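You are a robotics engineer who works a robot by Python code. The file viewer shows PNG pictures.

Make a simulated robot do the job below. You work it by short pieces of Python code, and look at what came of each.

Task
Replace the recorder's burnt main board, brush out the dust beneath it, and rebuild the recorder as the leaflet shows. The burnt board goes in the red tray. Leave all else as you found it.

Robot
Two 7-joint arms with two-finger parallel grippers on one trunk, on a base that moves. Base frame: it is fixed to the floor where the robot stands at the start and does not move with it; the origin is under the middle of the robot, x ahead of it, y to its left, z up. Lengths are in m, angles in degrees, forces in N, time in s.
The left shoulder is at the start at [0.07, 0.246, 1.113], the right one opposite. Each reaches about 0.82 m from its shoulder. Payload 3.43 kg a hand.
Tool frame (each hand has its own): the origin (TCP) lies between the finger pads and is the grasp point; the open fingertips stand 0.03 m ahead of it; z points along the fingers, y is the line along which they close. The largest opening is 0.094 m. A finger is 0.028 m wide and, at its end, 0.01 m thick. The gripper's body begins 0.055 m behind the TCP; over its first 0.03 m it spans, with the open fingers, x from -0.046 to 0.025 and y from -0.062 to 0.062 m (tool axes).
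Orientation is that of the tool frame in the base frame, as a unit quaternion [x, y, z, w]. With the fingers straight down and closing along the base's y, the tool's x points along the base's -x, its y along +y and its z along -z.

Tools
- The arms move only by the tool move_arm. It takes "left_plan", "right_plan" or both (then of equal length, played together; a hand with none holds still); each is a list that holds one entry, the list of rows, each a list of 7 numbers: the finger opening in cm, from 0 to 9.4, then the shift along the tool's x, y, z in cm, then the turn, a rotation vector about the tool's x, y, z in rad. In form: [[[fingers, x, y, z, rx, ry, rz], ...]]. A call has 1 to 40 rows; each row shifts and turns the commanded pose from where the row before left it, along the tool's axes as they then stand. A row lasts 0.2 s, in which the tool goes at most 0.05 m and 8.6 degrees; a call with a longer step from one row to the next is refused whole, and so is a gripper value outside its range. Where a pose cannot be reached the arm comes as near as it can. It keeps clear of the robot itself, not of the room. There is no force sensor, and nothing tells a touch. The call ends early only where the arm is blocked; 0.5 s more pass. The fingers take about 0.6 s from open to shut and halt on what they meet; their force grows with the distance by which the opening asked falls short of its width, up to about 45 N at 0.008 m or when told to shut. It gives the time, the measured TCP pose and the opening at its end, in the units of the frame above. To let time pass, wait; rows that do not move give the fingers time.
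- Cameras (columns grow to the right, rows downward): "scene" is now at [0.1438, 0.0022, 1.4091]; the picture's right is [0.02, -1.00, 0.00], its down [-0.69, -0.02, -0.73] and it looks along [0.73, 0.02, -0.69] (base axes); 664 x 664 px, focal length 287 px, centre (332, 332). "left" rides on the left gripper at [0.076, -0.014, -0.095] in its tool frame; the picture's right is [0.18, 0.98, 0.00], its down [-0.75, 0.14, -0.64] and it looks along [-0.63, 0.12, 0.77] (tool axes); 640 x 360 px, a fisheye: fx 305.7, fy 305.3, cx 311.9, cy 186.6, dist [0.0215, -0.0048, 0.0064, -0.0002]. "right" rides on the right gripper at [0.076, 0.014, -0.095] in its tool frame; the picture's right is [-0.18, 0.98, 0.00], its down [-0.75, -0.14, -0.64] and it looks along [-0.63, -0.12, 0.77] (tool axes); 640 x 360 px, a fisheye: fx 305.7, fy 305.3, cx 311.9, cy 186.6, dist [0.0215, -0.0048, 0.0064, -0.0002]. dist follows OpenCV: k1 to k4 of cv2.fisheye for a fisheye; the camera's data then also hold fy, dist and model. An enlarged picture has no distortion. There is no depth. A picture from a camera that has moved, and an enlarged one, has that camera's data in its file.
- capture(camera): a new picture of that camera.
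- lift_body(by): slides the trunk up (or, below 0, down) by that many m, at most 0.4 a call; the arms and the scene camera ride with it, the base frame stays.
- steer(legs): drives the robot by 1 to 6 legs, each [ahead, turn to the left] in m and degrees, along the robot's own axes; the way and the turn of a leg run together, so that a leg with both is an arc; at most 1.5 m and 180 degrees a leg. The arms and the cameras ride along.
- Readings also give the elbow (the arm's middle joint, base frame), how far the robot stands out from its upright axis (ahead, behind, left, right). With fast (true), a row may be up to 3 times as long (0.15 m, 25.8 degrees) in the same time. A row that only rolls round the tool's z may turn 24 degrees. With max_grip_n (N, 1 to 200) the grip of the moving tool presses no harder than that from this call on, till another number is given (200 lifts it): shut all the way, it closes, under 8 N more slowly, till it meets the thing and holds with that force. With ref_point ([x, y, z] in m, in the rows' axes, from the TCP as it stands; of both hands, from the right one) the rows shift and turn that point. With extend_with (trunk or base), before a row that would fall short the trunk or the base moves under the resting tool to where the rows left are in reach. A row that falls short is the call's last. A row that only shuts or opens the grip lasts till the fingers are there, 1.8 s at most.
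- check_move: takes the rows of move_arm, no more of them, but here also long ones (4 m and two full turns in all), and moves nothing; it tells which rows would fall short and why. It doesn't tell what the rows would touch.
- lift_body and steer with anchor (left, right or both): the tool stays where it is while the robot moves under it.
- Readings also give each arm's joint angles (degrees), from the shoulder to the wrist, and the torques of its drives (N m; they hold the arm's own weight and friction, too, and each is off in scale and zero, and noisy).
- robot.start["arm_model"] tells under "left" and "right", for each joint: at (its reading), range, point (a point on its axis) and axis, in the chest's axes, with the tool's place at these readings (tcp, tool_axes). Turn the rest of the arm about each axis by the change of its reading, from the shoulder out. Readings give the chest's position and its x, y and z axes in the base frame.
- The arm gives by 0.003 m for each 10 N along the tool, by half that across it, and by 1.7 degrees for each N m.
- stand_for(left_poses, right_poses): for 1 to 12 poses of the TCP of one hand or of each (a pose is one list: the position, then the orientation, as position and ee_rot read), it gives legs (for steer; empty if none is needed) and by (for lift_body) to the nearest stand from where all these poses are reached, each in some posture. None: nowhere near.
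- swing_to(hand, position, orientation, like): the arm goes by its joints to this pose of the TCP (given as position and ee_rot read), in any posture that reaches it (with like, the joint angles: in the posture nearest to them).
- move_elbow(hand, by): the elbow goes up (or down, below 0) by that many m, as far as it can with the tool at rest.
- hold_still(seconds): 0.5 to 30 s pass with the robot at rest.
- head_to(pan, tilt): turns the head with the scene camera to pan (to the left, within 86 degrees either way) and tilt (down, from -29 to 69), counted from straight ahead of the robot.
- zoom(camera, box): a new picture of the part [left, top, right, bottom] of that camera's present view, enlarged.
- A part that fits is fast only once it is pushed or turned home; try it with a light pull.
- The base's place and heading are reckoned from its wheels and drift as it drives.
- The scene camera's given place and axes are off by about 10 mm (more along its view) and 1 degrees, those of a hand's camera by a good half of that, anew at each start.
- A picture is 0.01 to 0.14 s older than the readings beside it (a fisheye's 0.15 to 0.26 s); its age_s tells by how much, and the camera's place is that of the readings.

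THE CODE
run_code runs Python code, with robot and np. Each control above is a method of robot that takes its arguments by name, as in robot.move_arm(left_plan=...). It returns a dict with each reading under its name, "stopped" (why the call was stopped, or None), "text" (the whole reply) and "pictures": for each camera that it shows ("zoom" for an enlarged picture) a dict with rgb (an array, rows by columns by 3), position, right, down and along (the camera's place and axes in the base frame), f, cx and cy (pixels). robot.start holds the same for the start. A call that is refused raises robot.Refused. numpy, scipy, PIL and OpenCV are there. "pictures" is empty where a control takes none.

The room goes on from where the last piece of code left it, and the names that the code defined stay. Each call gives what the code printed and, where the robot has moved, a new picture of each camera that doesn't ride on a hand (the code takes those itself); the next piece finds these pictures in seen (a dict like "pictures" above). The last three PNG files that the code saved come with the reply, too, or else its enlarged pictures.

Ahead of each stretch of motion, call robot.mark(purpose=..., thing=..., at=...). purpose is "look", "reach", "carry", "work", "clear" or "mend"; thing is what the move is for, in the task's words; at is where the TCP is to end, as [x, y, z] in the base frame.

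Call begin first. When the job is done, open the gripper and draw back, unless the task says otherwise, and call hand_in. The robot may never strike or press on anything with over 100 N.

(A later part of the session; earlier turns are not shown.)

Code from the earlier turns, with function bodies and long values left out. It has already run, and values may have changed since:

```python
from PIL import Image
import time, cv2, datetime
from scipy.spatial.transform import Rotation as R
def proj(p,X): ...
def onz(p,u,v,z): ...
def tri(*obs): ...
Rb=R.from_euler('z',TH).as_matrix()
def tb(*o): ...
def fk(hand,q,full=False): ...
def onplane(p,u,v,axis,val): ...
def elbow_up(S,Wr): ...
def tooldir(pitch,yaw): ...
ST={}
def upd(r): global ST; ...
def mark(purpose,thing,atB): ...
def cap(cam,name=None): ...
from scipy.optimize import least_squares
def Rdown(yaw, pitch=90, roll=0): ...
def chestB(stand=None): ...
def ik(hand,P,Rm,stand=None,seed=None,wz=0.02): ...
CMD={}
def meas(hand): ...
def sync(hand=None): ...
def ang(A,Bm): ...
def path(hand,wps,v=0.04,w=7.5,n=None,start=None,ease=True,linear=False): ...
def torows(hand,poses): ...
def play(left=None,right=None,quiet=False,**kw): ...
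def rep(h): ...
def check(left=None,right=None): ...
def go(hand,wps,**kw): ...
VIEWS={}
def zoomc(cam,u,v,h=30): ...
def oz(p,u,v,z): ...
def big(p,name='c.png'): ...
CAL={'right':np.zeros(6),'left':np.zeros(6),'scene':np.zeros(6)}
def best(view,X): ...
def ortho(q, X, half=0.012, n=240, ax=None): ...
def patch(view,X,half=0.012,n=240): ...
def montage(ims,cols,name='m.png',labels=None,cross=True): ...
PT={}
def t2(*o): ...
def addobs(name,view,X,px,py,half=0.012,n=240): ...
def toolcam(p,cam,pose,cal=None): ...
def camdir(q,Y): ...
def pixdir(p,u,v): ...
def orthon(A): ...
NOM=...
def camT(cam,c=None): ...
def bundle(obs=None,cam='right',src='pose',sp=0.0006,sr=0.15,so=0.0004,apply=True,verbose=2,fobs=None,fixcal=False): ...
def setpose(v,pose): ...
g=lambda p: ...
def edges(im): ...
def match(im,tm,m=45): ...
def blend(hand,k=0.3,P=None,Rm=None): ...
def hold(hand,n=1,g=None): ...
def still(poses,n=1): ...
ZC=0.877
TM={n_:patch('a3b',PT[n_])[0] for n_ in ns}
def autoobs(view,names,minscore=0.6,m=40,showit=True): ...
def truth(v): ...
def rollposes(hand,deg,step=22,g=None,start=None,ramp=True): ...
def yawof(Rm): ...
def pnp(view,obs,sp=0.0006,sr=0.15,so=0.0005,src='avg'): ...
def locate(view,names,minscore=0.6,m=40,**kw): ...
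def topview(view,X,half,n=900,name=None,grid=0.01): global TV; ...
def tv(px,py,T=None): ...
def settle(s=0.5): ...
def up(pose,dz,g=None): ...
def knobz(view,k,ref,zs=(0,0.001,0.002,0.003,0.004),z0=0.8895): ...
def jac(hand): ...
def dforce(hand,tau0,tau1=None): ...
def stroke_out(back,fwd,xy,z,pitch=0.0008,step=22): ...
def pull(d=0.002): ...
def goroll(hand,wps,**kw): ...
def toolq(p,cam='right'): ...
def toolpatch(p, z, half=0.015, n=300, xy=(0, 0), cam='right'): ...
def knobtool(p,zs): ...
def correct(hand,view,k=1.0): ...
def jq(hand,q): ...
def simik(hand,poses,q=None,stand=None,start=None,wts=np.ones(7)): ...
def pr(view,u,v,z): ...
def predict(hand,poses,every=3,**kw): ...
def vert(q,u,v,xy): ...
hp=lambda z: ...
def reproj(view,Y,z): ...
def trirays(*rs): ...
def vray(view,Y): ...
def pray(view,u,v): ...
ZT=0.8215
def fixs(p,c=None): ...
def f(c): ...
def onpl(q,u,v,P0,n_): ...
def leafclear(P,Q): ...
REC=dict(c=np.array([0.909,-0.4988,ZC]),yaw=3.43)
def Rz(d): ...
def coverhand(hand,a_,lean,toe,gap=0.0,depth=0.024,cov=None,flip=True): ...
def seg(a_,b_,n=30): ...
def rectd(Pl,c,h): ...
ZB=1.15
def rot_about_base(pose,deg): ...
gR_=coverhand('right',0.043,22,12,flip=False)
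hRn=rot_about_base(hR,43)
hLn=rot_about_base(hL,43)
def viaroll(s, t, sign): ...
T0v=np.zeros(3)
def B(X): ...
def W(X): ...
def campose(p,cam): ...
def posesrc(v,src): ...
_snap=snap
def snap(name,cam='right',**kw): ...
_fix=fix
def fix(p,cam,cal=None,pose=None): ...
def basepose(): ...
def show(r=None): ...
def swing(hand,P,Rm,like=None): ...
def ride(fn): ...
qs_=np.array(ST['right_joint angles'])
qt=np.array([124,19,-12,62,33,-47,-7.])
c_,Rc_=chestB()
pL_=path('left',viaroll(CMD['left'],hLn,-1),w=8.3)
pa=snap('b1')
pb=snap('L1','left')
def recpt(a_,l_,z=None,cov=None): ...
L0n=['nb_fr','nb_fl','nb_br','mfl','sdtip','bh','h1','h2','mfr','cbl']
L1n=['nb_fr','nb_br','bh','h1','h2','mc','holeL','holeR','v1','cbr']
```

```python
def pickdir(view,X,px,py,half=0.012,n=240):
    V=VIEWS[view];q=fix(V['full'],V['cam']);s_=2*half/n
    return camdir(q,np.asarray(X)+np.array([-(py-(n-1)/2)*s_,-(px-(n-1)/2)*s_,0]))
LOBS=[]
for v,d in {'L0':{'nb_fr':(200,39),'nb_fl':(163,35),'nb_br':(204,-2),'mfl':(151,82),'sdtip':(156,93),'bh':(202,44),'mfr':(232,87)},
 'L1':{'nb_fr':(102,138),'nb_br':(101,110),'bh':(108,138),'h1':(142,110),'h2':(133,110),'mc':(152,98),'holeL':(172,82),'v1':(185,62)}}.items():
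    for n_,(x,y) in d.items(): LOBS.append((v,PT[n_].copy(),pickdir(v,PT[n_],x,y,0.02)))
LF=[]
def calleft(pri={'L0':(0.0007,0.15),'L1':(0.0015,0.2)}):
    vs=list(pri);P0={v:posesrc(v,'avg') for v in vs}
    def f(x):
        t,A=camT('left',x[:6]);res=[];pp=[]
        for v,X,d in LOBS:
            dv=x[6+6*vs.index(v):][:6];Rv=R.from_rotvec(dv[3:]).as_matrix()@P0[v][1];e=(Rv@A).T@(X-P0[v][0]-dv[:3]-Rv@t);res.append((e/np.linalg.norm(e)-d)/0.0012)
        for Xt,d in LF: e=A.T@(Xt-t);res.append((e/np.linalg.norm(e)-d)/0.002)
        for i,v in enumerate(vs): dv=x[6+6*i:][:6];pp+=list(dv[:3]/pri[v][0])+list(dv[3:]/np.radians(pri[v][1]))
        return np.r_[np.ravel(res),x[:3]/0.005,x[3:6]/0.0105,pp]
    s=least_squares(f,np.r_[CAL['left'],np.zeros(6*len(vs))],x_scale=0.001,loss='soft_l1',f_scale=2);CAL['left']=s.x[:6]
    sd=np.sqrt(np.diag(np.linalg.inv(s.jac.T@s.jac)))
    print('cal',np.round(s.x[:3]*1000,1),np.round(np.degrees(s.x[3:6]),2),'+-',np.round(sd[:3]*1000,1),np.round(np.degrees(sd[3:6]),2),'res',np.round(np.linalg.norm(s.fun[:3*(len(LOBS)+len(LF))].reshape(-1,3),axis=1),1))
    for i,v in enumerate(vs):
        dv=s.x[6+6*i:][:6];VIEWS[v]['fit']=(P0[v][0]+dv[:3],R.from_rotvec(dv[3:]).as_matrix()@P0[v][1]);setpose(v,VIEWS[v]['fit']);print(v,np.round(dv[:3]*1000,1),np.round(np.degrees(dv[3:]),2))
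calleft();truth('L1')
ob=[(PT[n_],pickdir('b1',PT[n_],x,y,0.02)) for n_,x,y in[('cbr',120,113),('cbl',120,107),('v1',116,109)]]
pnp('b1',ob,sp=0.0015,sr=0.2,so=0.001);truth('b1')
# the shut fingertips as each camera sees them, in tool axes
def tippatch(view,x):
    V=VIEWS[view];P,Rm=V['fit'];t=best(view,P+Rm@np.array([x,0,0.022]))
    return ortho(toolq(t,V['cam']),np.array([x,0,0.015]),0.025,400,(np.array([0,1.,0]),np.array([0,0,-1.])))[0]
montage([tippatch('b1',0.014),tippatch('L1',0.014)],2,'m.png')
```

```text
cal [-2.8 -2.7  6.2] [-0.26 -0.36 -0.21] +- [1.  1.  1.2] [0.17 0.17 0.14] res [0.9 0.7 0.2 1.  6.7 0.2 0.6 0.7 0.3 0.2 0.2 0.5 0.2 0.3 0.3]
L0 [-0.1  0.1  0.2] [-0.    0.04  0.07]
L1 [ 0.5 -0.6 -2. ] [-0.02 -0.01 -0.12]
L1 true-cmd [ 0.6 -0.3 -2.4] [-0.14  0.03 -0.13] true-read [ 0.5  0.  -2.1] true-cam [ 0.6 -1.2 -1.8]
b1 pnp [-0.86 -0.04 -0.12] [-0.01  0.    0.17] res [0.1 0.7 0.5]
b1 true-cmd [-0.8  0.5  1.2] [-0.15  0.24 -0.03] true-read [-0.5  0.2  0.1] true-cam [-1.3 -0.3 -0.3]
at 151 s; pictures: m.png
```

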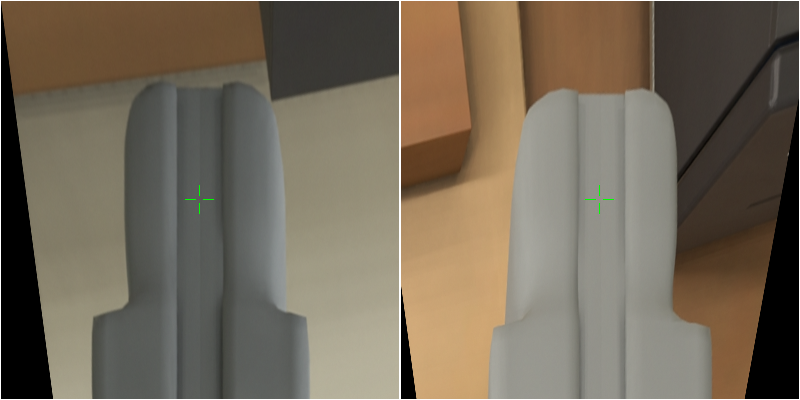

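```python
LOBS=[o for o in LOBS if np.linalg.norm(o[1]-PT['sdtip'])>1e-6]
tq=toolq(VIEWS['L1']['full'],'left');s_=0.05/400
tp=lambda x,y:np.array([0.014,(x-199.5)*s_,0.015-(y-199.5)*s_])
LF=[(tp(177,87),camdir(tq,tp(178,94))),(tp(222,86),camdir(tq,tp(225,94))),(tp(93,318),camdir(tq,tp(92,327))),(tp(307,318),camdir(tq,tp(310,325)))]
calleft({'L0':(0.0007,0.15),'L1':(0.001,0.15)});truth('L1')
correct('left','L1',0.7);correct('right','b1',0.7)
GR=dict(a_=0.043,lean=22,toe=14,flip=False,depth=0.021);GL=dict(a_=-0.04,lean=50,toe=20,flip=True,depth=0.021)
def ch(hand,gap=0.0,dz=0.0,cov=None):
    P,Rm=coverhand(hand,gap=gap,cov=cov,**(GR if hand=='right' else GL));return (P+[0,0,dz],Rm,0.0)
pr_=path('right',[ch('right',0.012,0.04),ch('right',0.006)],n=8,v=0.02)
pl_=path('left',[(ch('left',0.025,0.035)[0]+[-0.02,0,0],None,0),ch('left',0.006)],n=8,v=0.02)
predict('right',pr_,2);predict('left',pl_,2);check(left=pl_,right=pr_)
```

```text
cal [-3.2 -3.   7.9] [-0.28 -0.26 -0.15] +- [0.5 0.3 0.6] [0.14 0.14 0.12] res [0.4 0.2 0.4 0.4 0.3 0.5 0.6 0.5 0.3 0.3 0.5 0.2 0.3 0.3 0.1 0.9 1.1 0.4]
L0 [-0.4  0.4  0.1] [-0.05 -0.02  0.03]
L1 [-0.4 -0.1 -0.5] [ 0.03  0.01 -0.05]
L1 true-cmd [-0.3  0.2 -1. ] [-0.09  0.06 -0.06] true-read [-0.4  0.6 -0.7] true-cam [-0.3 -0.7 -0.4]
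0 [124.  18. -13.  63.  35. -47.  -9.] elbow [ 0.581 -0.704  1.276] wrist [ 0.883 -0.708  1.13 ] leaf 0.128 0.226 err 0.0
2 [121.  20. -11.  61.  36. -45. -11.] elbow [ 0.588 -0.708  1.261] wrist [ 0.885 -0.711  1.105] leaf 0.112 0.209 err 0.0
4 [117.  21. -10.  60.  36. -43. -13.] elbow [ 0.593 -0.71   1.246] wrist [ 0.886 -0.712  1.081] leaf 0.096 0.194 err 0.0
6 [114.  21.  -8.  59.  36. -41. -15.] elbow [ 0.598 -0.708  1.231] wrist [ 0.885 -0.708  1.058] leaf 0.081 0.179 err 0.0
7 [113.  21.  -8.  58.  37. -41. -15.] elbow [ 0.599 -0.708  1.228] wrist [ 0.885 -0.707  1.052] leaf 0.077 0.175 err 0.0001
0 [95. 25. 70. 88. 55. 29. 50.] elbow [ 0.349 -0.054  1.165] wrist [ 0.617 -0.231  1.069] leaf 0.147 0.46 err 0.0
2 [92. 18. 70. 77. 61. 26. 45.] elbow [ 0.373 -0.085  1.151] wrist [ 0.65  -0.246  1.049] leaf 0.121 0.418 err 0.0
4 [89. 10. 70. 66. 67. 23. 39.] elbow [ 0.392 -0.118  1.131] wrist [ 0.676 -0.262  1.025] leaf 0.105 0.377 err 0.0
6 [83.  3. 70. 54. 74. 21. 31.] elbow [ 0.405 -0.153  1.106] wrist [ 0.696 -0.278  0.995] leaf 0.099 0.336 err 0.0
7 [82.  1. 71. 50. 76. 21. 28.] elbow [ 0.406 -0.163  1.098] wrist [ 0.7   -0.283  0.987] leaf 0.097 0.325 err 0.0
every row is in reach
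at 151 s; pictures: scene
```

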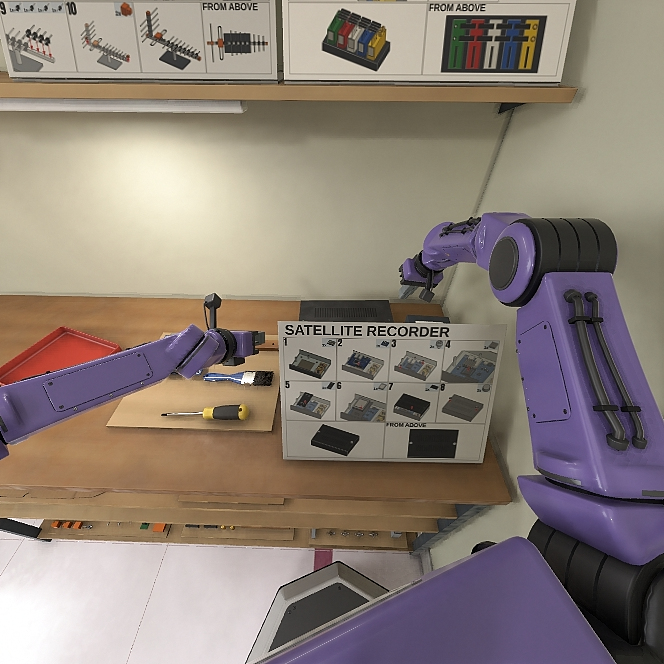

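```python
play(left=pl_,right=pr_);settle()
TAU0={h:list(ST[h+'_joint torques']) for h in('left','right')}
def two(name='c.png'):
    a_=cap('right');b_=cap('left');Image.fromarray(np.vstack([a_['rgb'],b_['rgb']])).resize((1280,1440),Image.LANCZOS).save(name)
two()
a_=zoomc('right',315,110,50);b_=zoomc('left',340,120,50);Image.fromarray(np.hstack([a_['rgb'],b_['rgb']])).save('z1.png')
```

```text
left t 153.3 P [ 0.8401 -0.3403  0.8729] err mm [-0.2 -0.8  0.9] deg [-0.14  0.01 -0.2 ] w 0.0 
   q [81.7, 1.0, 71.3, 50.2, 76.7, 20.7, 27.4] tau [20.66, -0.68, 7.48, 0.73, -0.26, -0.64, 0.29] elbow [ 0.4065 -0.1653  1.097 ]
right t 153.3 P [ 0.9531 -0.6564  0.8806] err mm [ 1.6  0.6 -0.3] deg [0.   0.26 0.27] w 0.0002 
   q [112.6, 21.3, -7.4, 57.3, 35.8, -41.3, -14.0] tau [17.13, -3.56, 0.78, -7.03, 0.28, 0.24, 0.02] elbow [ 0.6013 -0.7068  1.2263]
at 154 s; pictures: scene, c.png, z1.png
```

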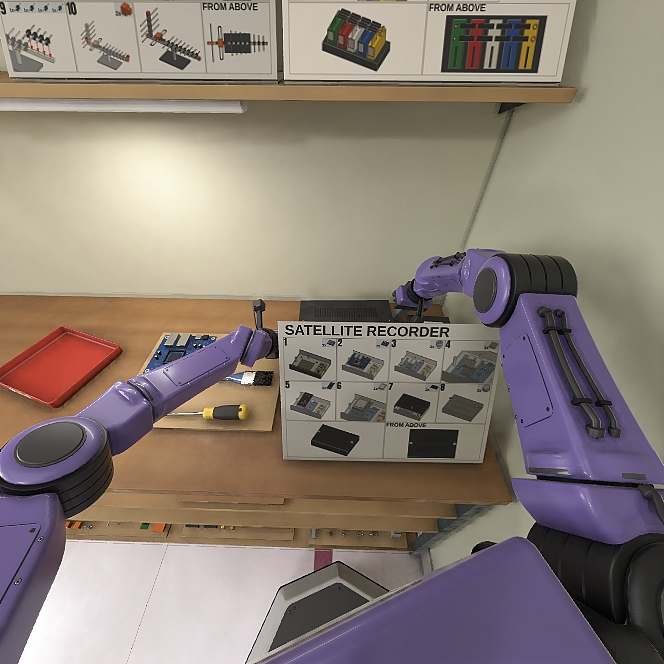

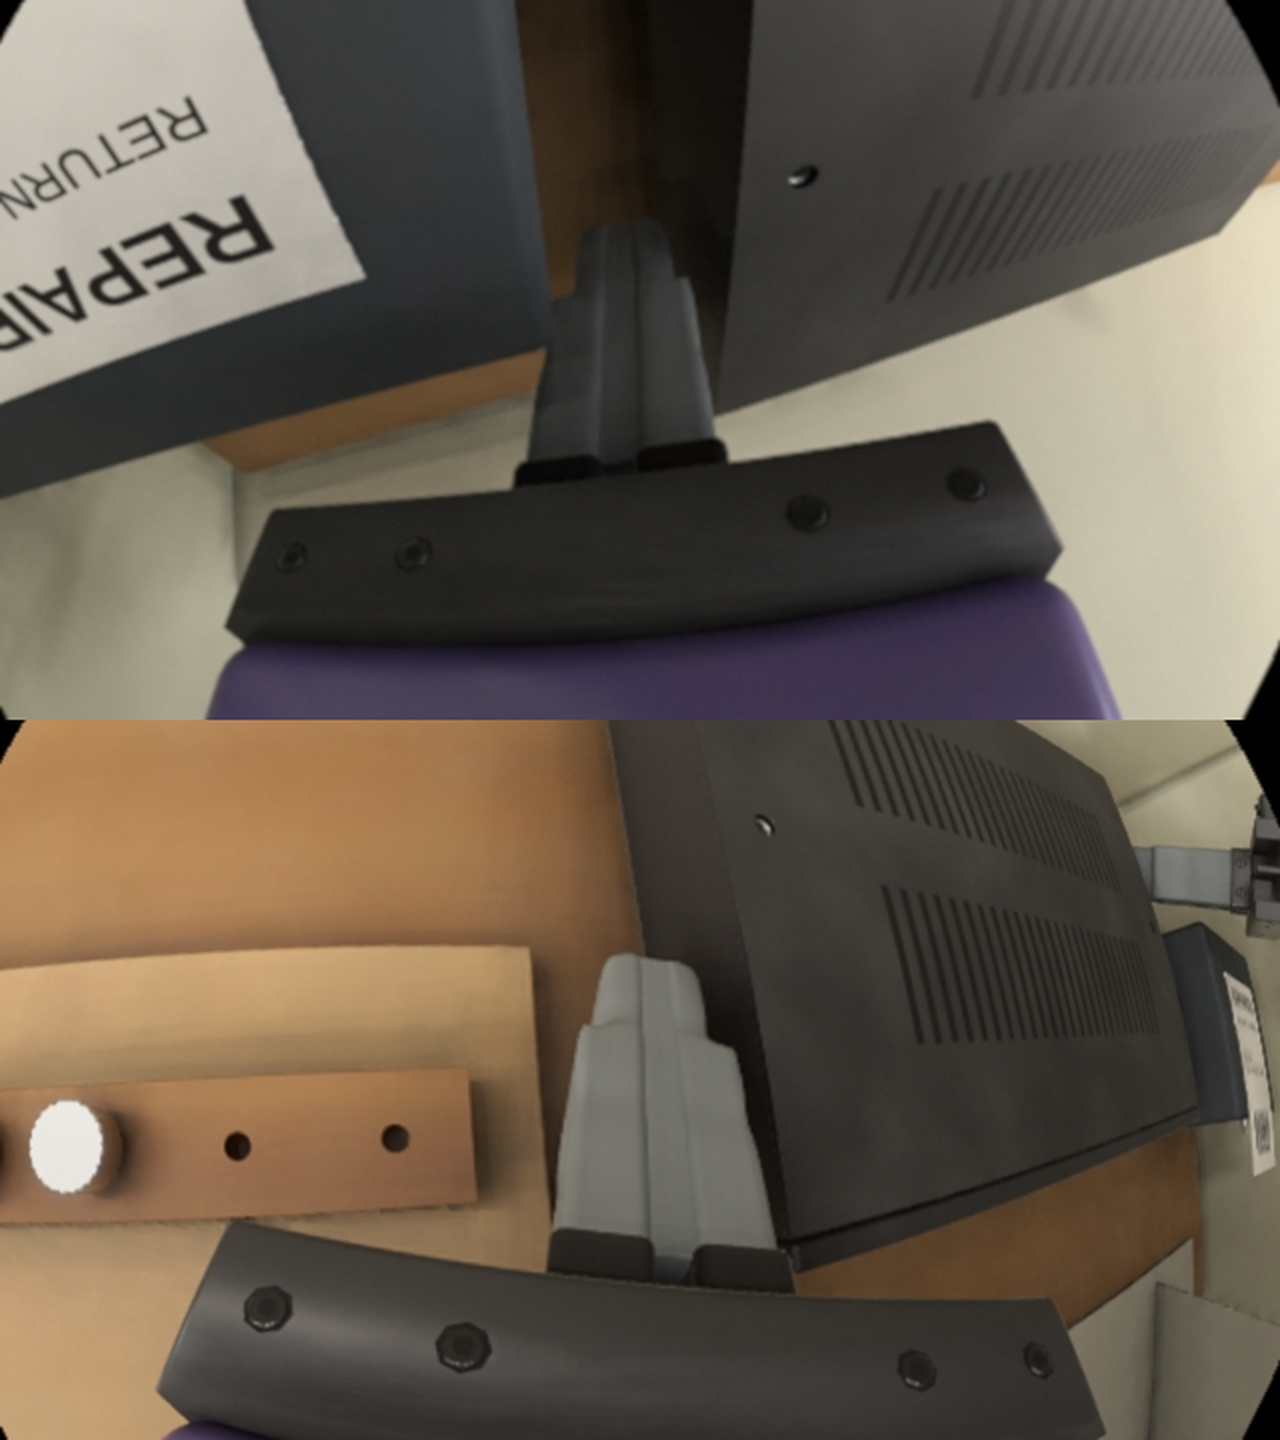

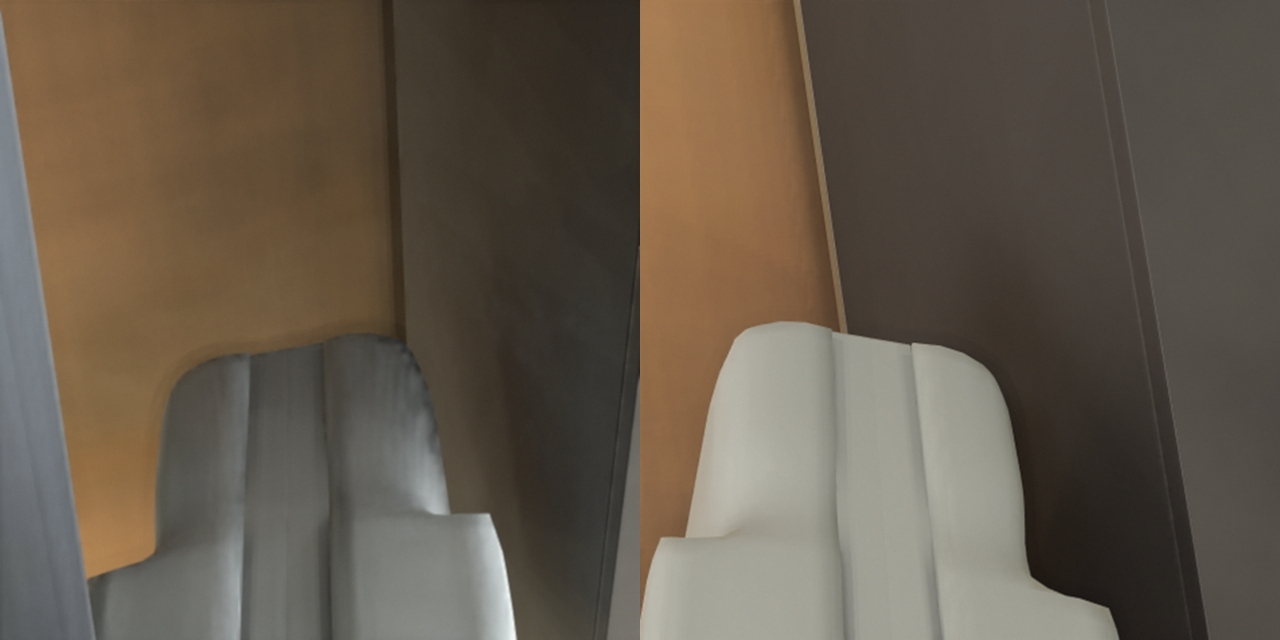

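```python
mark('work','cover of the recorder',ch('right',-0.005)[0])
gs=[0.003,0.0,-0.003,-0.006,-0.006]
play(left=[ch('left',g_) for g_ in gs],right=[ch('right',g_) for g_ in gs]);settle()
def forces():
    for h in('left','right'): print(h,'force',np.round(dforce(h,TAU0[h]),1),'w',ST[h+'_width'])
forces();rep('left');rep('right')
```

```text
left t 155.0 P [ 0.8411 -0.3458  0.873 ] err mm [0.2 5.6 1. ] deg [ 0.34 -0.1  -0.1 ] w 0.0 
   q [82.0, -0.3, 70.5, 49.7, 74.4, 21.1, 30.6] tau [21.46, -6.53, 9.92, 3.58, 0.09, -1.47, 0.3] elbow [ 0.4069 -0.1702  1.0962]
right t 155.0 P [ 0.9524 -0.6483  0.881 ] err mm [ 1.7 -3.3  0.1] deg [ 0.54 -0.01  0.36] w 0.0002 
   q [112.7, 20.0, -7.8, 57.6, 35.6, -40.5, -12.9] tau [18.11, -8.53, 4.93, -5.64, 1.07, -0.35, -0.01] elbow [ 0.5999 -0.7025  1.2283]
left force [-1.  -7.1  3.4] w 0.0
right force [-2.8  8.8 -0.5] w 0.0002
left t 155.5 P [ 0.8412 -0.3459  0.8731] err mm [0.3 5.5 1.1] deg [ 0.44 -0.09 -0.05] w 0.0 
   q [82.0, -0.4, 70.4, 49.6, 74.4, 21.2, 30.6] tau [21.44, -6.36, 10.24, 3.65, 0.01, -1.48, 0.3] elbow [ 0.4069 -0.1702  1.0962]
right t 155.5 P [ 0.9524 -0.6483  0.881 ] err mm [ 1.7 -3.3  0.1] deg [0.65 0.02 0.34] w 0.0002 
   q [112.7, 19.9, -7.8, 57.7, 35.6, -40.5, -12.8] tau [18.03, -8.43, 4.94, -5.69, 1.12, -0.42, -0.05] elbow [ 0.5999 -0.7025  1.2283]
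at 156 s; pictures: scene
```

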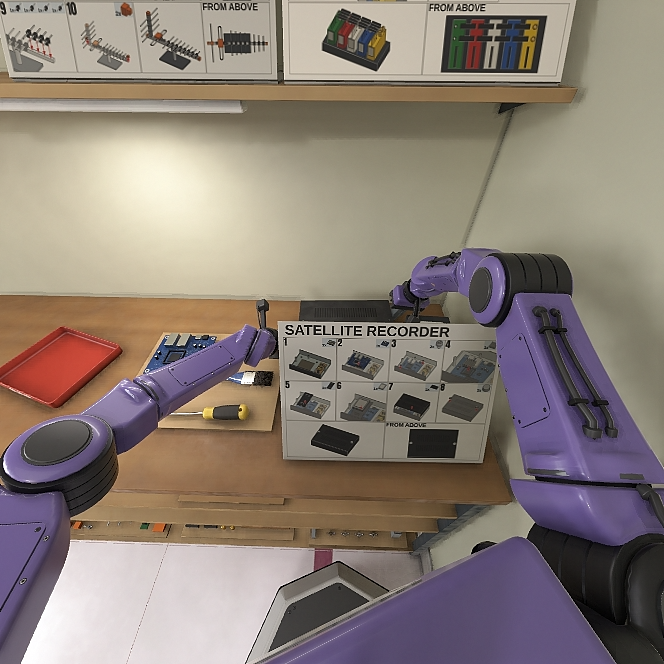

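```python
def sq(hand,k,dz=0.0,cov=None):
    """squeeze pose; k from 0 (touching) to 1 (full)"""
    cov=cov or REC;P,Rm,g=ch(hand,-k*(0.0145 if hand=='left' else 0.0105),dz,cov)
    return (P+Rz(cov['yaw'])@np.array([(0.0015 if hand=='left' else -0.001)*k,0,0]),Rm,g)
ks=[0.65,0.85,1.0,1.0]
play(left=[sq('left',k) for k in ks],right=[sq('right',k) for k in ks],quiet=True);settle();forces();rep('left');rep('right')
covpts=[recpt(0,0.1253),recpt(0,-0.1253),PT['v1'],PT['cbr'],PT['cbl'],recpt(-0.091,0.138),recpt(-0.091,-0.138),PT['h1'],PT['h2'],PT['mc']]
snap('cR0','right',at=covpts,h=35);snap('cL0','left',at=covpts,h=35)
TAU1={h:list(ST[h+'_joint torques']) for h in('left','right')}
zs_=[0.003,0.007,0.012,0.012]
play(left=[sq('left',1,z) for z in zs_],right=[sq('right',1,z) for z in zs_],quiet=True);settle();forces();rep('left');rep('right')
two()
```

```text
left force [  4.  -17.6   3.2] w 0.0
right force [-8.6 18.2  1.1] w 0.0002
left t 157.0 P [ 0.8435 -0.3482  0.8725] err mm [ 0.6 11.6  0.5] deg [ 1.18 -0.2  -0.22] w 0.0 
   q [82.0, -1.5, 70.1, 48.3, 74.0, 21.8, 31.1] tau [21.46, -13.78, 12.49, 7.3, 0.36, -2.6, 0.27] elbow [ 0.4093 -0.1723  1.101 ]
right t 157.0 P [ 0.9512 -0.6485  0.8801] err mm [ 1.7 -7.9 -0.8] deg [ 1.46 -0.3   0.4 ] w 0.0002 
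   q [112.9, 19.2, -8.4, 58.3, 35.3, -39.5, -12.4] tau [18.59, -12.98, 9.78, -4.32, 1.99, -1.46, -0.1] elbow [ 0.5992 -0.6985  1.2293]
left force [  1.1 -18.4   5.9] w 0.0
right force [-8.6 19.3  2.3] w 0.0002
left t 158.6 P [ 0.8445 -0.3483  0.883 ] err mm [ 1.5 11.6 -1. ] deg [ 1.61 -0.41 -0.29] w 0.0 
   q [83.4, -1.1, 70.2, 49.4, 73.8, 23.0, 31.6] tau [22.04, -14.34, 13.78, 8.32, 0.42, -2.87, 0.34] elbow [ 0.4066 -0.1722  1.1066]
right t 158.6 P [ 0.9521 -0.6474  0.8922] err mm [ 2.6 -6.8 -0.7] deg [ 1.57 -0.37  0.25] w 0.0002 
   q [114.7, 18.8, -9.0, 59.2, 35.0, -40.2, -11.6] tau [19.32, -13.23, 10.5, -5.14, 2.25, -1.43, -0.11] elbow [ 0.5962 -0.6993  1.2405]
at 159 s; pictures: scene, c.png
```

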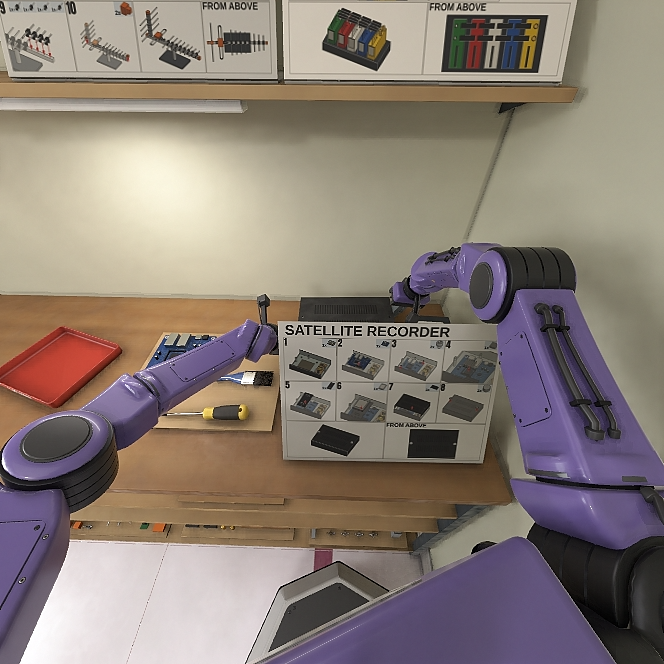

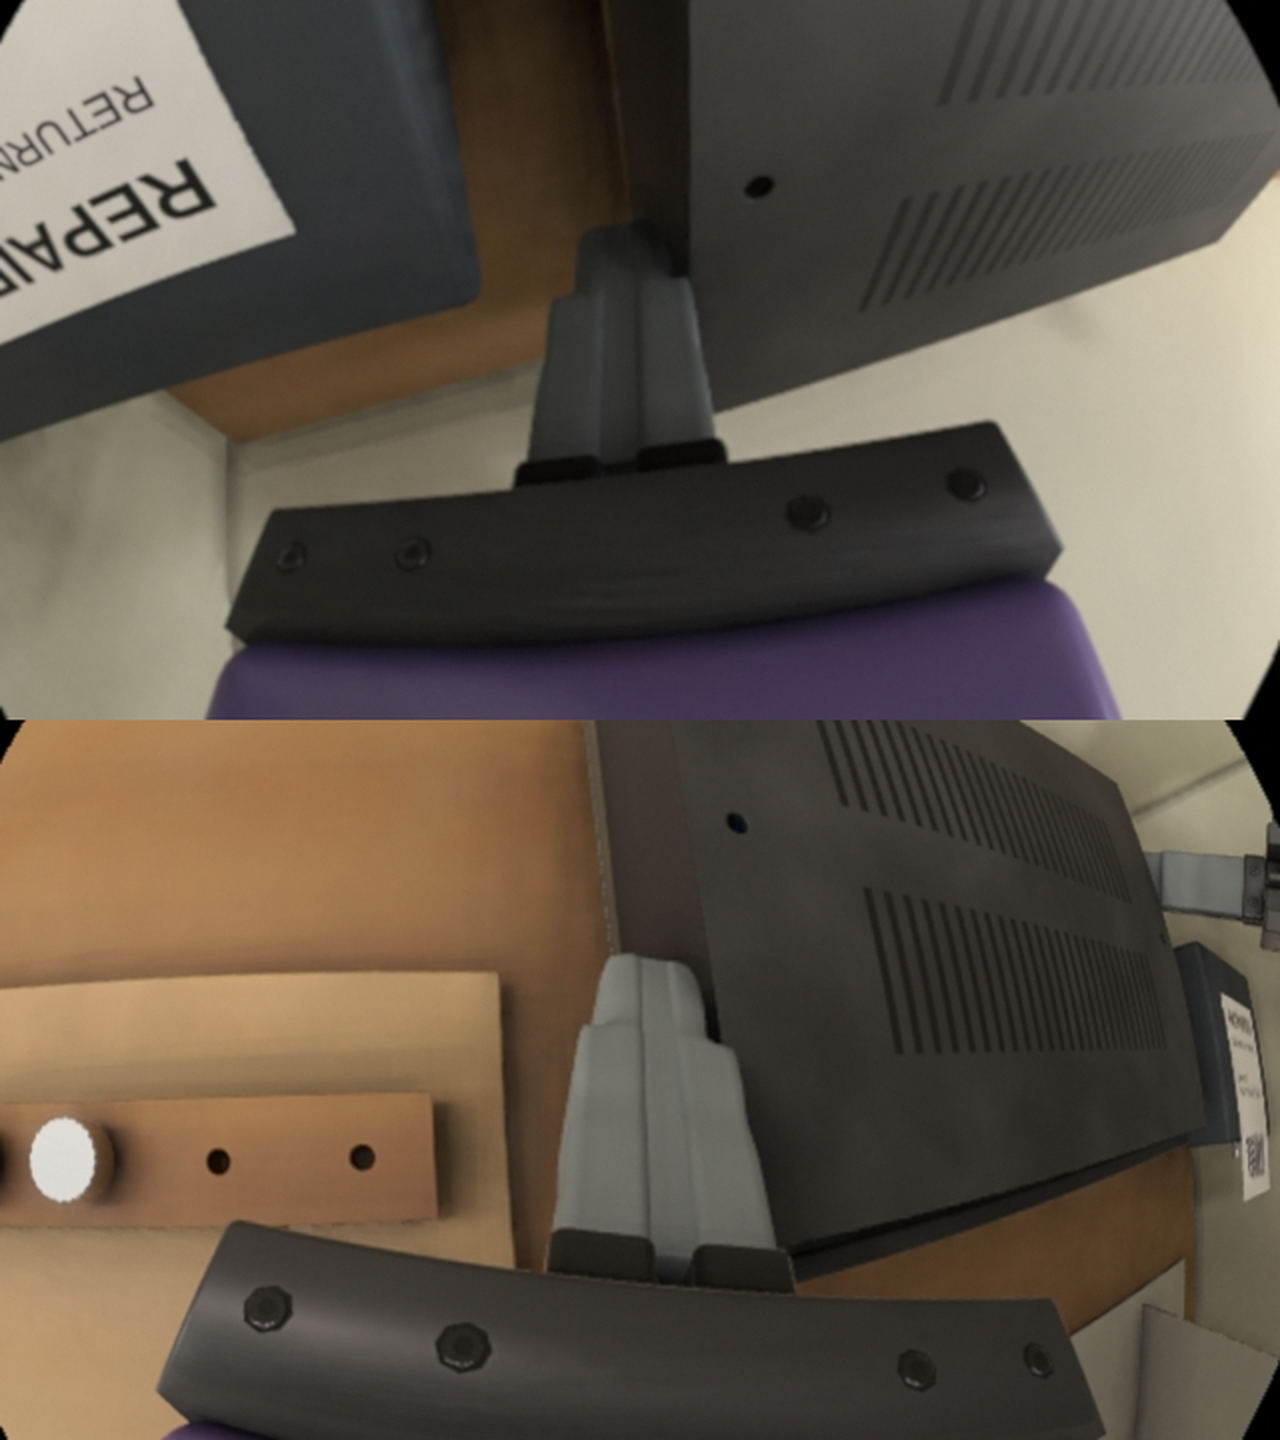

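```python
COVD=dict(c=np.array([0.545,0.07,0.0]),yaw=35.0)
mark('carry','cover of the recorder',[0.65,-0.03,0.88])
zs_=[0.018,0.028,0.04,0.052,0.063,0.07]
play(left=[sq('left',1,z) for z in zs_],right=[sq('right',1,z) for z in zs_],quiet=True);settle();forces();rep('left');rep('right')
snap('cR1','right');snap('cL1','left')
two()
```

```text
left force [  2.4 -16.4   5.2] w 0.0
right force [-6.8 20.2  1. ] w 0.0002
left t 160.7 P [ 0.8427 -0.3497  0.9405] err mm [-0.3 10.1 -1.5] deg [ 1.45 -0.32 -0.22] w 0.0 
   q [90.2, 1.8, 71.3, 56.0, 74.2, 28.1, 32.4] tau [22.01, -11.77, 14.46, 6.71, 0.42, -2.77, 0.31] elbow [ 0.4065 -0.1558  1.1419]
right t 160.7 P [ 0.9512 -0.649   0.9488] err mm [ 1.7 -8.4 -2.1] deg [ 1.57 -0.37  0.25] w 0.0002 
   q [122.3, 17.8, -11.3, 62.1, 33.8, -45.0, -7.5] tau [18.8, -13.03, 10.72, -5.59, 2.55, -1.06, -0.05] elbow [ 0.5816 -0.6997  1.2721]
at 161 s; pictures: scene, c.png
```

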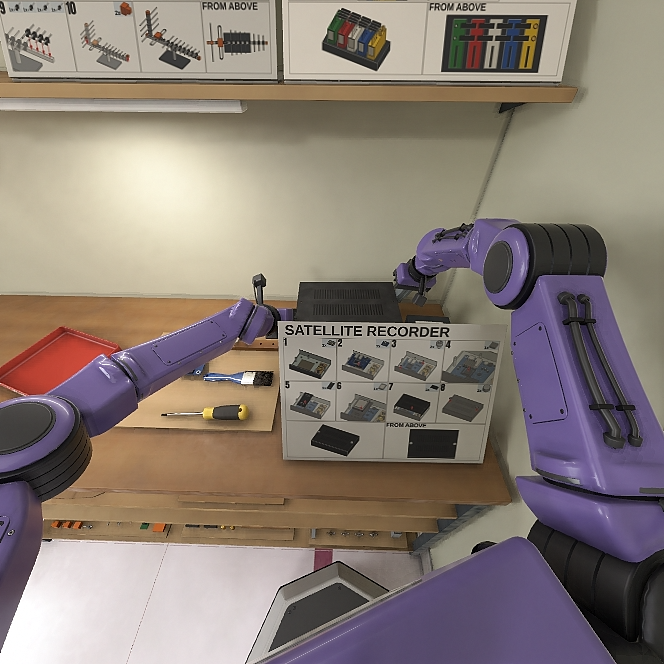

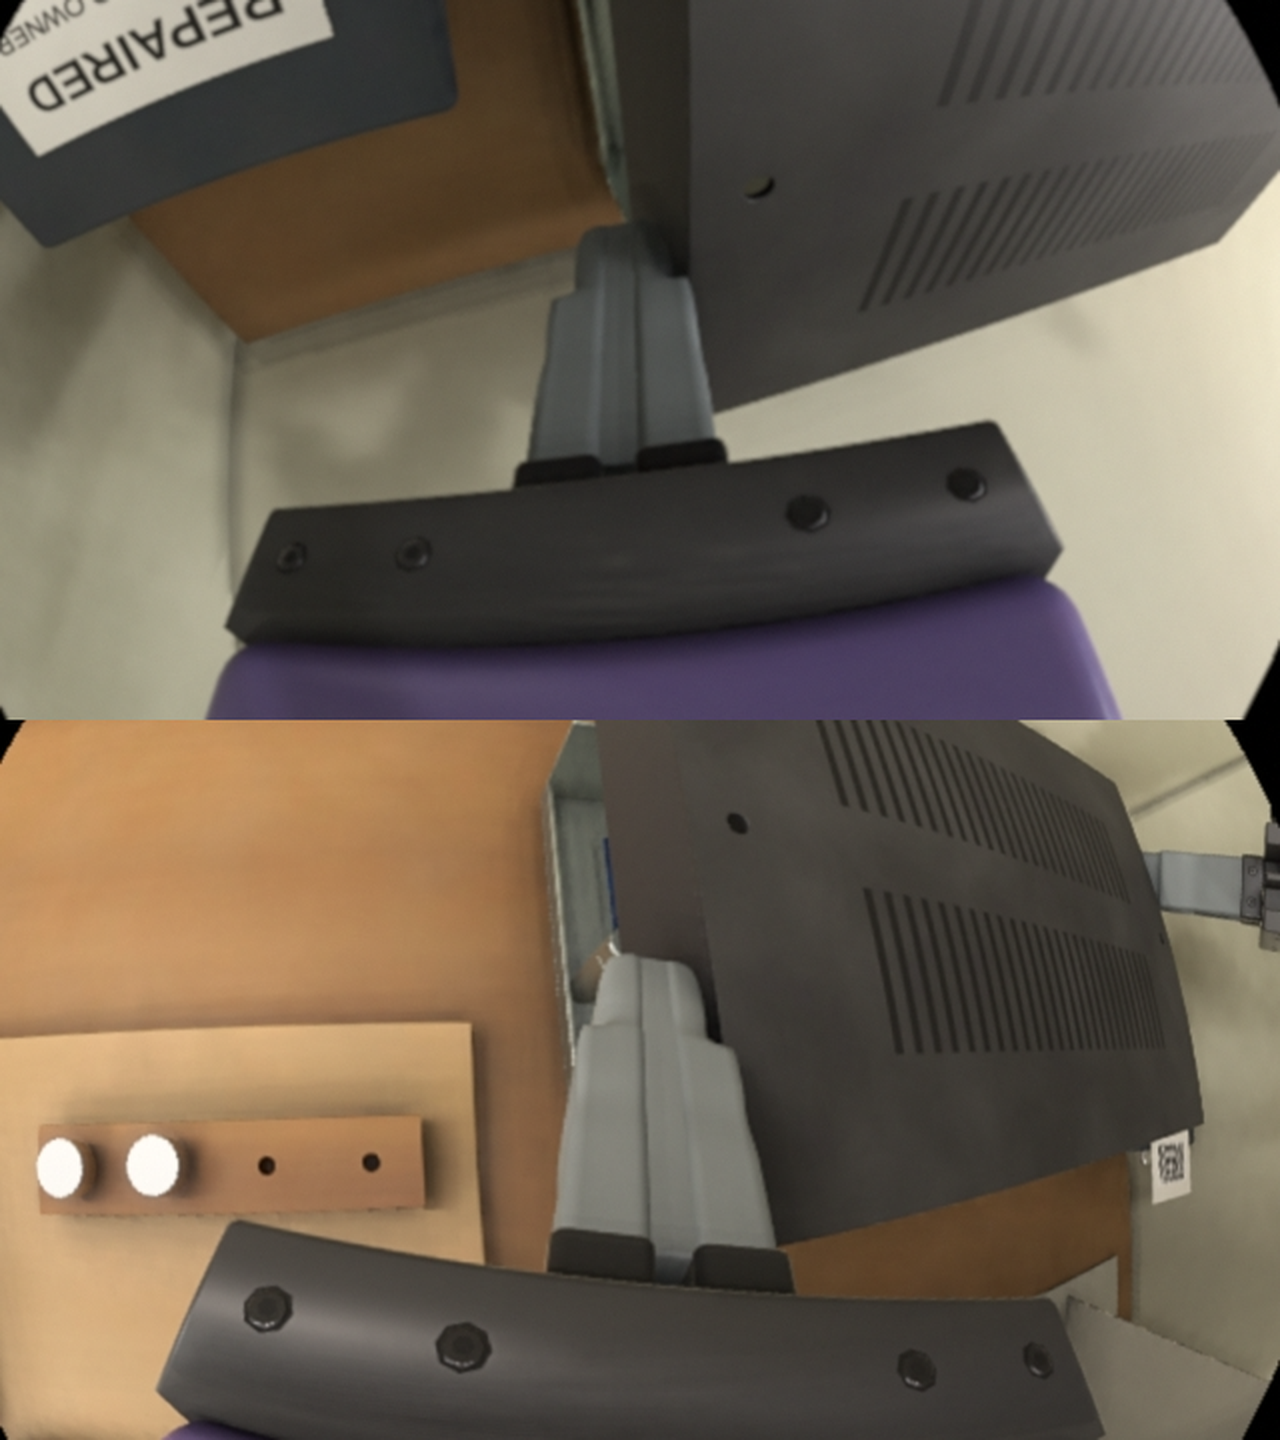

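```python
q=fix(VIEWS['b0']['full'],'right')
zr_=0.8415
print('tray foot',onz(q,890/2,188/2,ZT),onz(q,1135/2,47/2,ZT),'rim',[onz(q,u/2,v/2,zr_) for u,v in[(905,205),(1163,70),(1115,248),(938,345)]])
topview('b0',[0.70,0.16,0.8415],0.25,900,'m.png',0.05)
bp,h=basepose();ur,vr=bp[:2]
DEL=31.6;stn=(ur,vr,h+DEL,ZB)
cov1=dict(c=rot_about_base((REC['c'],np.eye(3)),DEL)[0],yaw=REC['yaw']+DEL);cov2=dict(c=np.array([0.545,0.07,ZC]),yaw=cov1['yaw']);print(cov1)
for hd in('right','left'):
    pp=path(hd,[sq(hd,1,0.07,cov2),sq(hd,1,-0.003,cov2)],start=sq(hd,1,0.07,cov1),linear=True,v=0.03);predict(hd,pp,stand=stn)
```

```text
tray foot [0.8084 0.1445 0.8215] [0.6221 0.1959 0.8215] rim [array([0.8064, 0.137 , 0.8415]), array([0.6173, 0.2041, 0.8415]), array([0.6842, 0.4221, 0.8415]), array([0.8708, 0.3548, 0.8415])]
{'c': array([ 0.796 , -0.1073,  0.877 ]), 'yaw': 35.03}
0 [123.  17. -10.  64.  34. -44.  -8.] elbow [ 0.618 -0.445  1.277] wrist [ 0.863 -0.276  1.122] leaf 0.127 0.208 err 0.0
3 [127.   7.  -8.  73.  35. -37.  -4.] elbow [ 0.578 -0.415  1.299] wrist [ 0.791 -0.225  1.122] leaf 0.13 0.241 err 0.0
6 [128.  -4.  -6.  77.  36. -33.   3.] elbow [ 0.533 -0.385  1.306] wrist [ 0.719 -0.174  1.122] leaf 0.163 0.268 err 0.0
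9 [128. -15.  -4.  76.  38. -33.  13.] elbow [ 0.484 -0.357  1.3  ] wrist [ 0.648 -0.124  1.122] leaf 0.217 0.286 err 0.0
12 [120. -18.  -4.  72.  38. -28.  14.] elbow [ 0.479 -0.335  1.263] wrist [ 0.624 -0.107  1.063] leaf 0.219 0.28 err 0.0
13 [118. -18.  -5.  71.  38. -26.  13.] elbow [ 0.482 -0.332  1.254] wrist [ 0.624 -0.107  1.049] leaf 0.214 0.273 err 0.0
0 [90.  4. 72. 59. 74. 27. 32.] elbow [ 0.182 -0.072  1.142] wrist [ 0.506 -0.04   1.057] leaf 0.358 0.553 err 0.0
3 [92. 19. 71. 72. 75. 24. 30.] elbow [ 0.114 -0.032  1.151] wrist [0.434 0.01  1.057] leaf 0.43 0.611 err 0.0
6 [92. 33. 72. 80. 85. 24. 14.] elbow [ 0.048 -0.013  1.15 ] wrist [0.362 0.061 1.057] leaf 0.505 0.628 err 0.0
9 [89. 45. 77. 82. 98. 28. -8.] elbow [-0.012 -0.01   1.138] wrist [0.291 0.112 1.057] leaf 0.581 0.629 err 0.0
12 [ 79.  46.  81.  77. 106.  25. -22.] elbow [-0.019 -0.014  1.104] wrist [0.267 0.129 0.998] leaf 0.59 0.629 err 0.0
13 [ 77.  45.  82.  75. 107.  24. -24.] elbow [-0.016 -0.016  1.095] wrist [0.267 0.129 0.984] leaf 0.586 0.629 err 0.0
at 161 s; pictures: m.png
```

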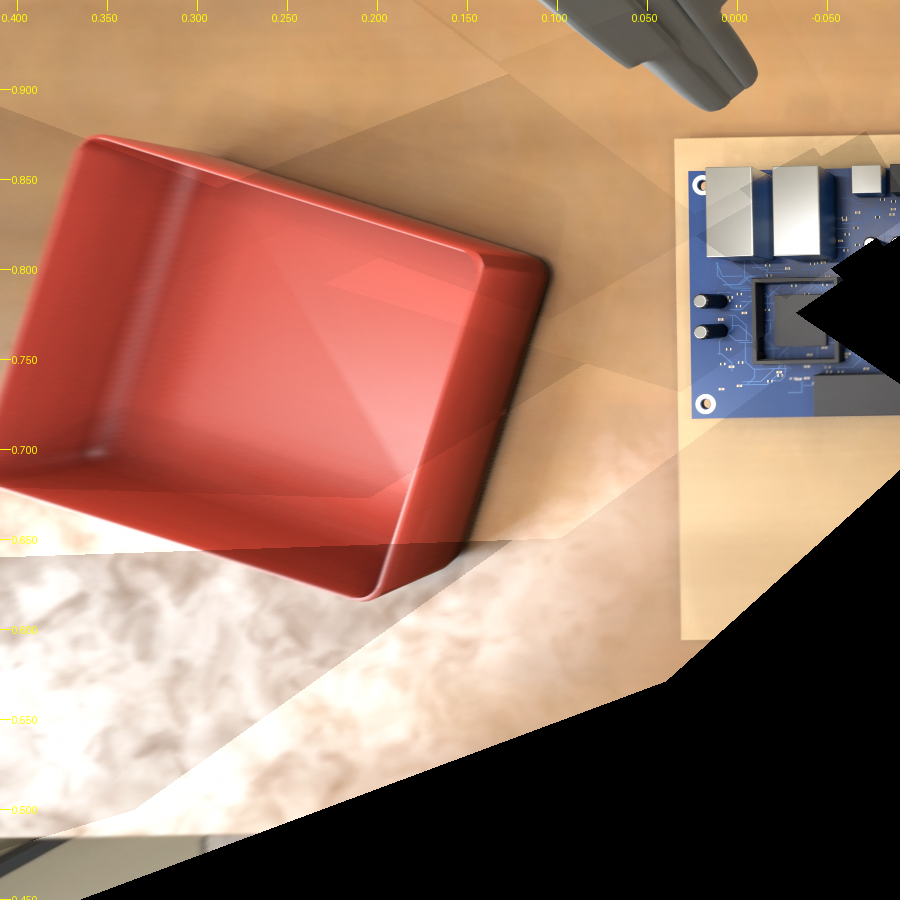

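```python
ride(lambda:robot.steer(legs=[[0,DEL]]));forces()
bp,h2_=basepose()
# where the hands' commands now put the cover
def covfrom(k,dz):
    PR,RR=CMD['right'][:2];P0,R0,_=sq('right',k,dz,dict(c=np.array([0,0,ZC]),yaw=0));yaw=np.degrees(R.from_matrix(RR@R0.T).as_rotvec()[2]);c_=PR-Rz(yaw)@P0+[0,0,ZC];return dict(c=c_,yaw=yaw)
cov1=covfrom(1,0.07);print(cov1,np.round((sq('left',1,0.07,cov1)[0]-CMD['left'][0])*1000,1))
d_=np.array([0.547,0.082,0])-cov1['c'];d_[2]=0
pp={hd:path(hd,[(CMD[hd][0]+d_,None,0)],v=0.03) for hd in('left','right')}
check(**pp);play(**pp);settle();forces()
two()
```

```text
t 164.5 stopped None | base [ 0.1576 -0.5042] 53.8 chest [ 0.1615 -0.502   1.1499]
  left [ 0.6606 -0.0137  0.9407] w 0.0 q [90.2, 1.8, 71.3, 55.9, 74.1, 28.1, 32.4] elbow [ 0.1926 -0.0796  1.1391]
  right [ 0.9103 -0.2111  0.9499] w 0.0002 q [122.2, 17.8, -11.3, 61.8, 33.8, -45.2, -7.3] elbow [ 0.62   -0.4505  1.2724]
left force [  9.6 -13.2   5.8] w 0.0
right force [-16.4  13.7   1.2] w 0.0002
{'c': array([ 0.7947, -0.1055,  0.8777]), 'yaw': np.float64(35.07262951499823)} [ 0.  -0.   0.2]
every row is in reach
left t 167.4 P [0.4121 0.1736 0.9403] err mm [-5.8  7.9 -2.2] deg [ 1.32 -0.46 -0.3 ] w 0.0 
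   q [85.3, 47.3, 81.8, 77.6, 101.8, 32.3, -18.8] tau [20.07, -11.02, 14.37, 11.58, 1.28, -0.42, 0.28] elbow [-0.0255 -0.0152  1.1276]
right t 167.4 P [ 0.664  -0.0218  0.9501] err mm [ 8.1 -4.3 -1.5] deg [ 1.49 -0.32  0.17] w 0.0002 
   q [125.4, -16.4, -2.7, 69.5, 29.5, -35.8, 25.0] tau [18.28, -5.8, 8.93, -11.16, 2.26, 1.19, -0.09] elbow [ 0.4766 -0.3499  1.2848]
left force [  9.4 -16.2   6. ] w 0.0
right force [-8.7 12.2  0.3] w 0.0002
at 168 s; pictures: scene, c.png
```

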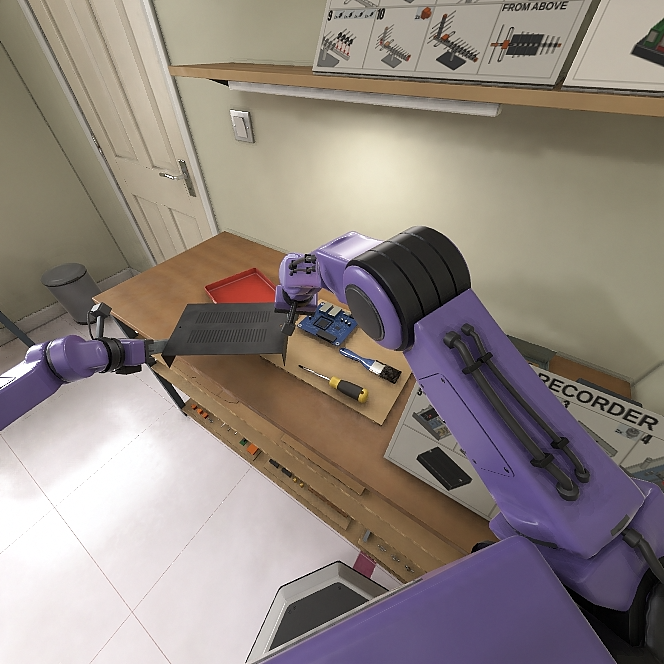

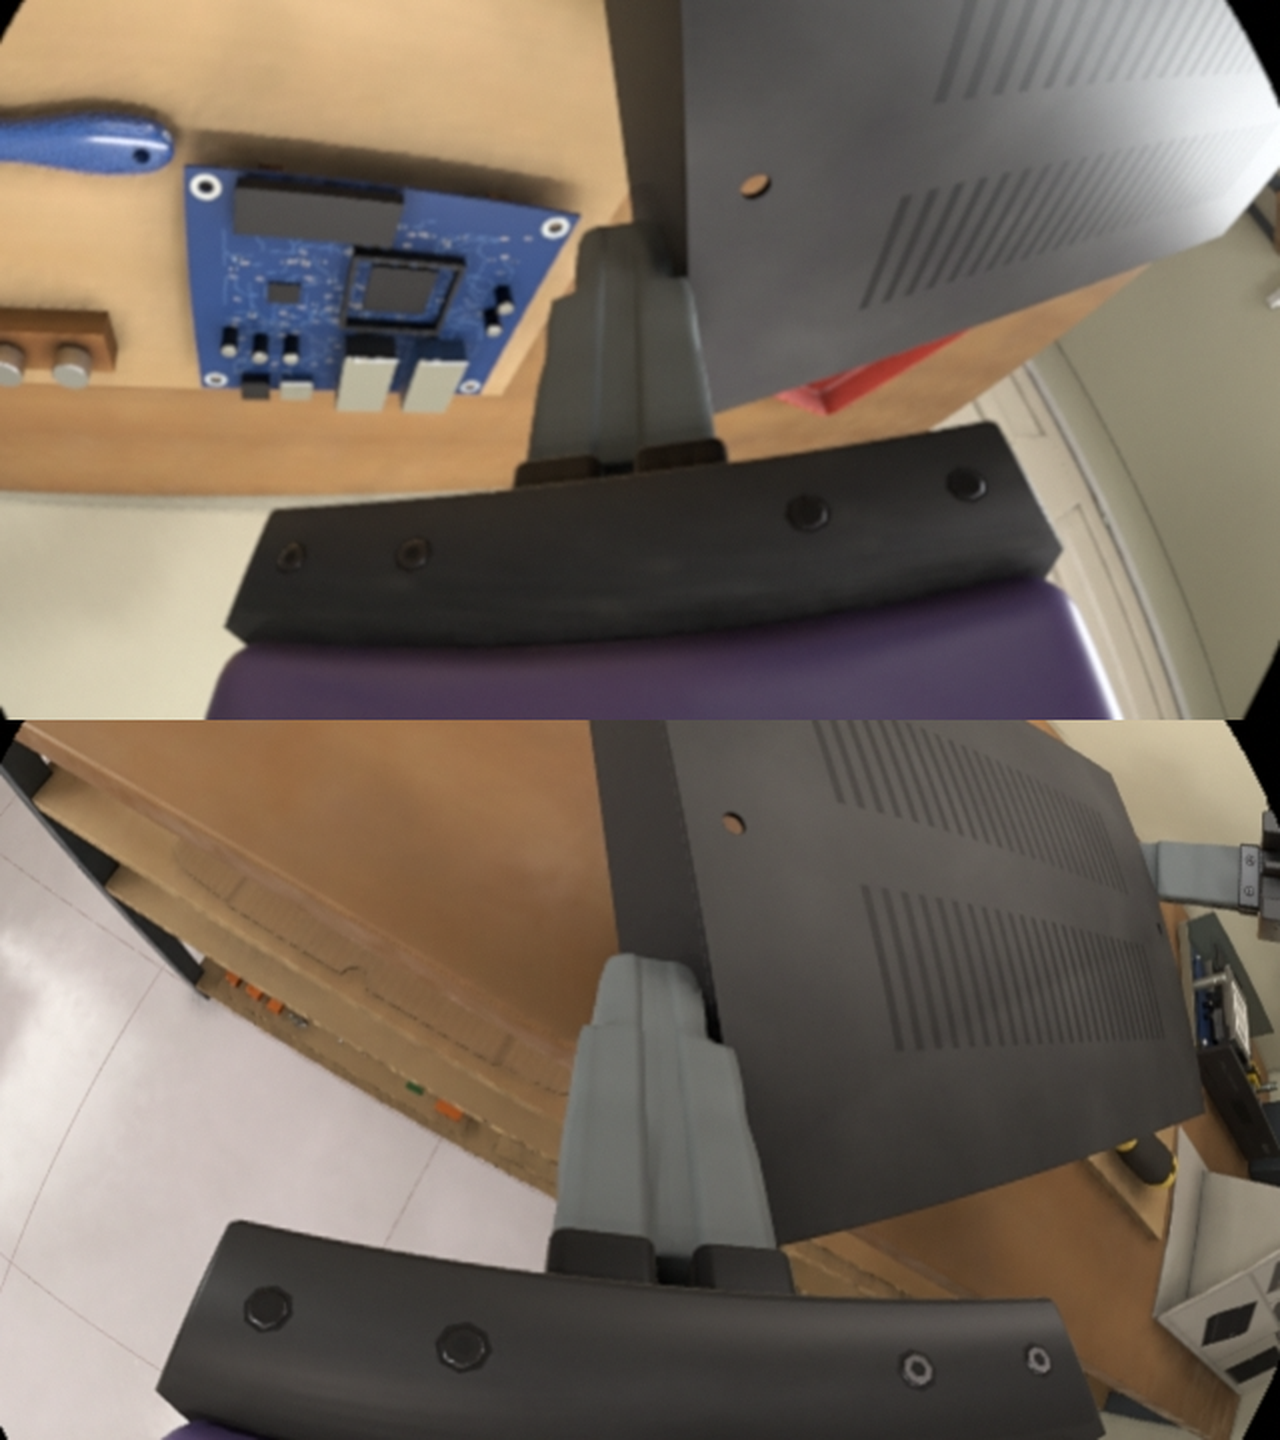

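```python
ring=np.full((240,240,3),(50,65,130),np.uint8);cv2.circle(ring,(119*16+8,119*16+8),56*16,(240,240,225),-1,cv2.LINE_AA,4);cv2.circle(ring,(119*16+8,119*16+8),31*16,(60,50,50),-1,cv2.LINE_AA,4)
for n_ in['nb_fr','nb_fl','nb_br']: TM[n_]=ring
nn=['nb_fr','nb_fl','nb_br','bh','mbl']
snap('cR2','right',at=[PT[n_] for n_ in nn],h=30)
locate('cR2',nn[:4],minscore=0.5,m=50,sp=0.002,sr=0.3);truth('cR2')
montage([patch('cR2',PT[n_])[0] for n_ in nn],5,'m.png')
```

```text
['nb_fr -4 -4 0.84', 'nb_fl -5 -7 0.85', 'nb_br -1 -3 0.81', 'bh -6 -3 0.51']
cR2 pnp [-0.65 -0.63 -0.01] [-0.01 -0.01  0.15] res [0.7 0.3 0.4 0.8]
cR2 true-cmd [ 6.7 -4.6 -0.9] [-0.86 -0.89 -0.6 ] true-read [-1.  -0.4  0.5] true-cam [-0.3 -0.8 -0.5]
at 168 s; pictures: m.png
```

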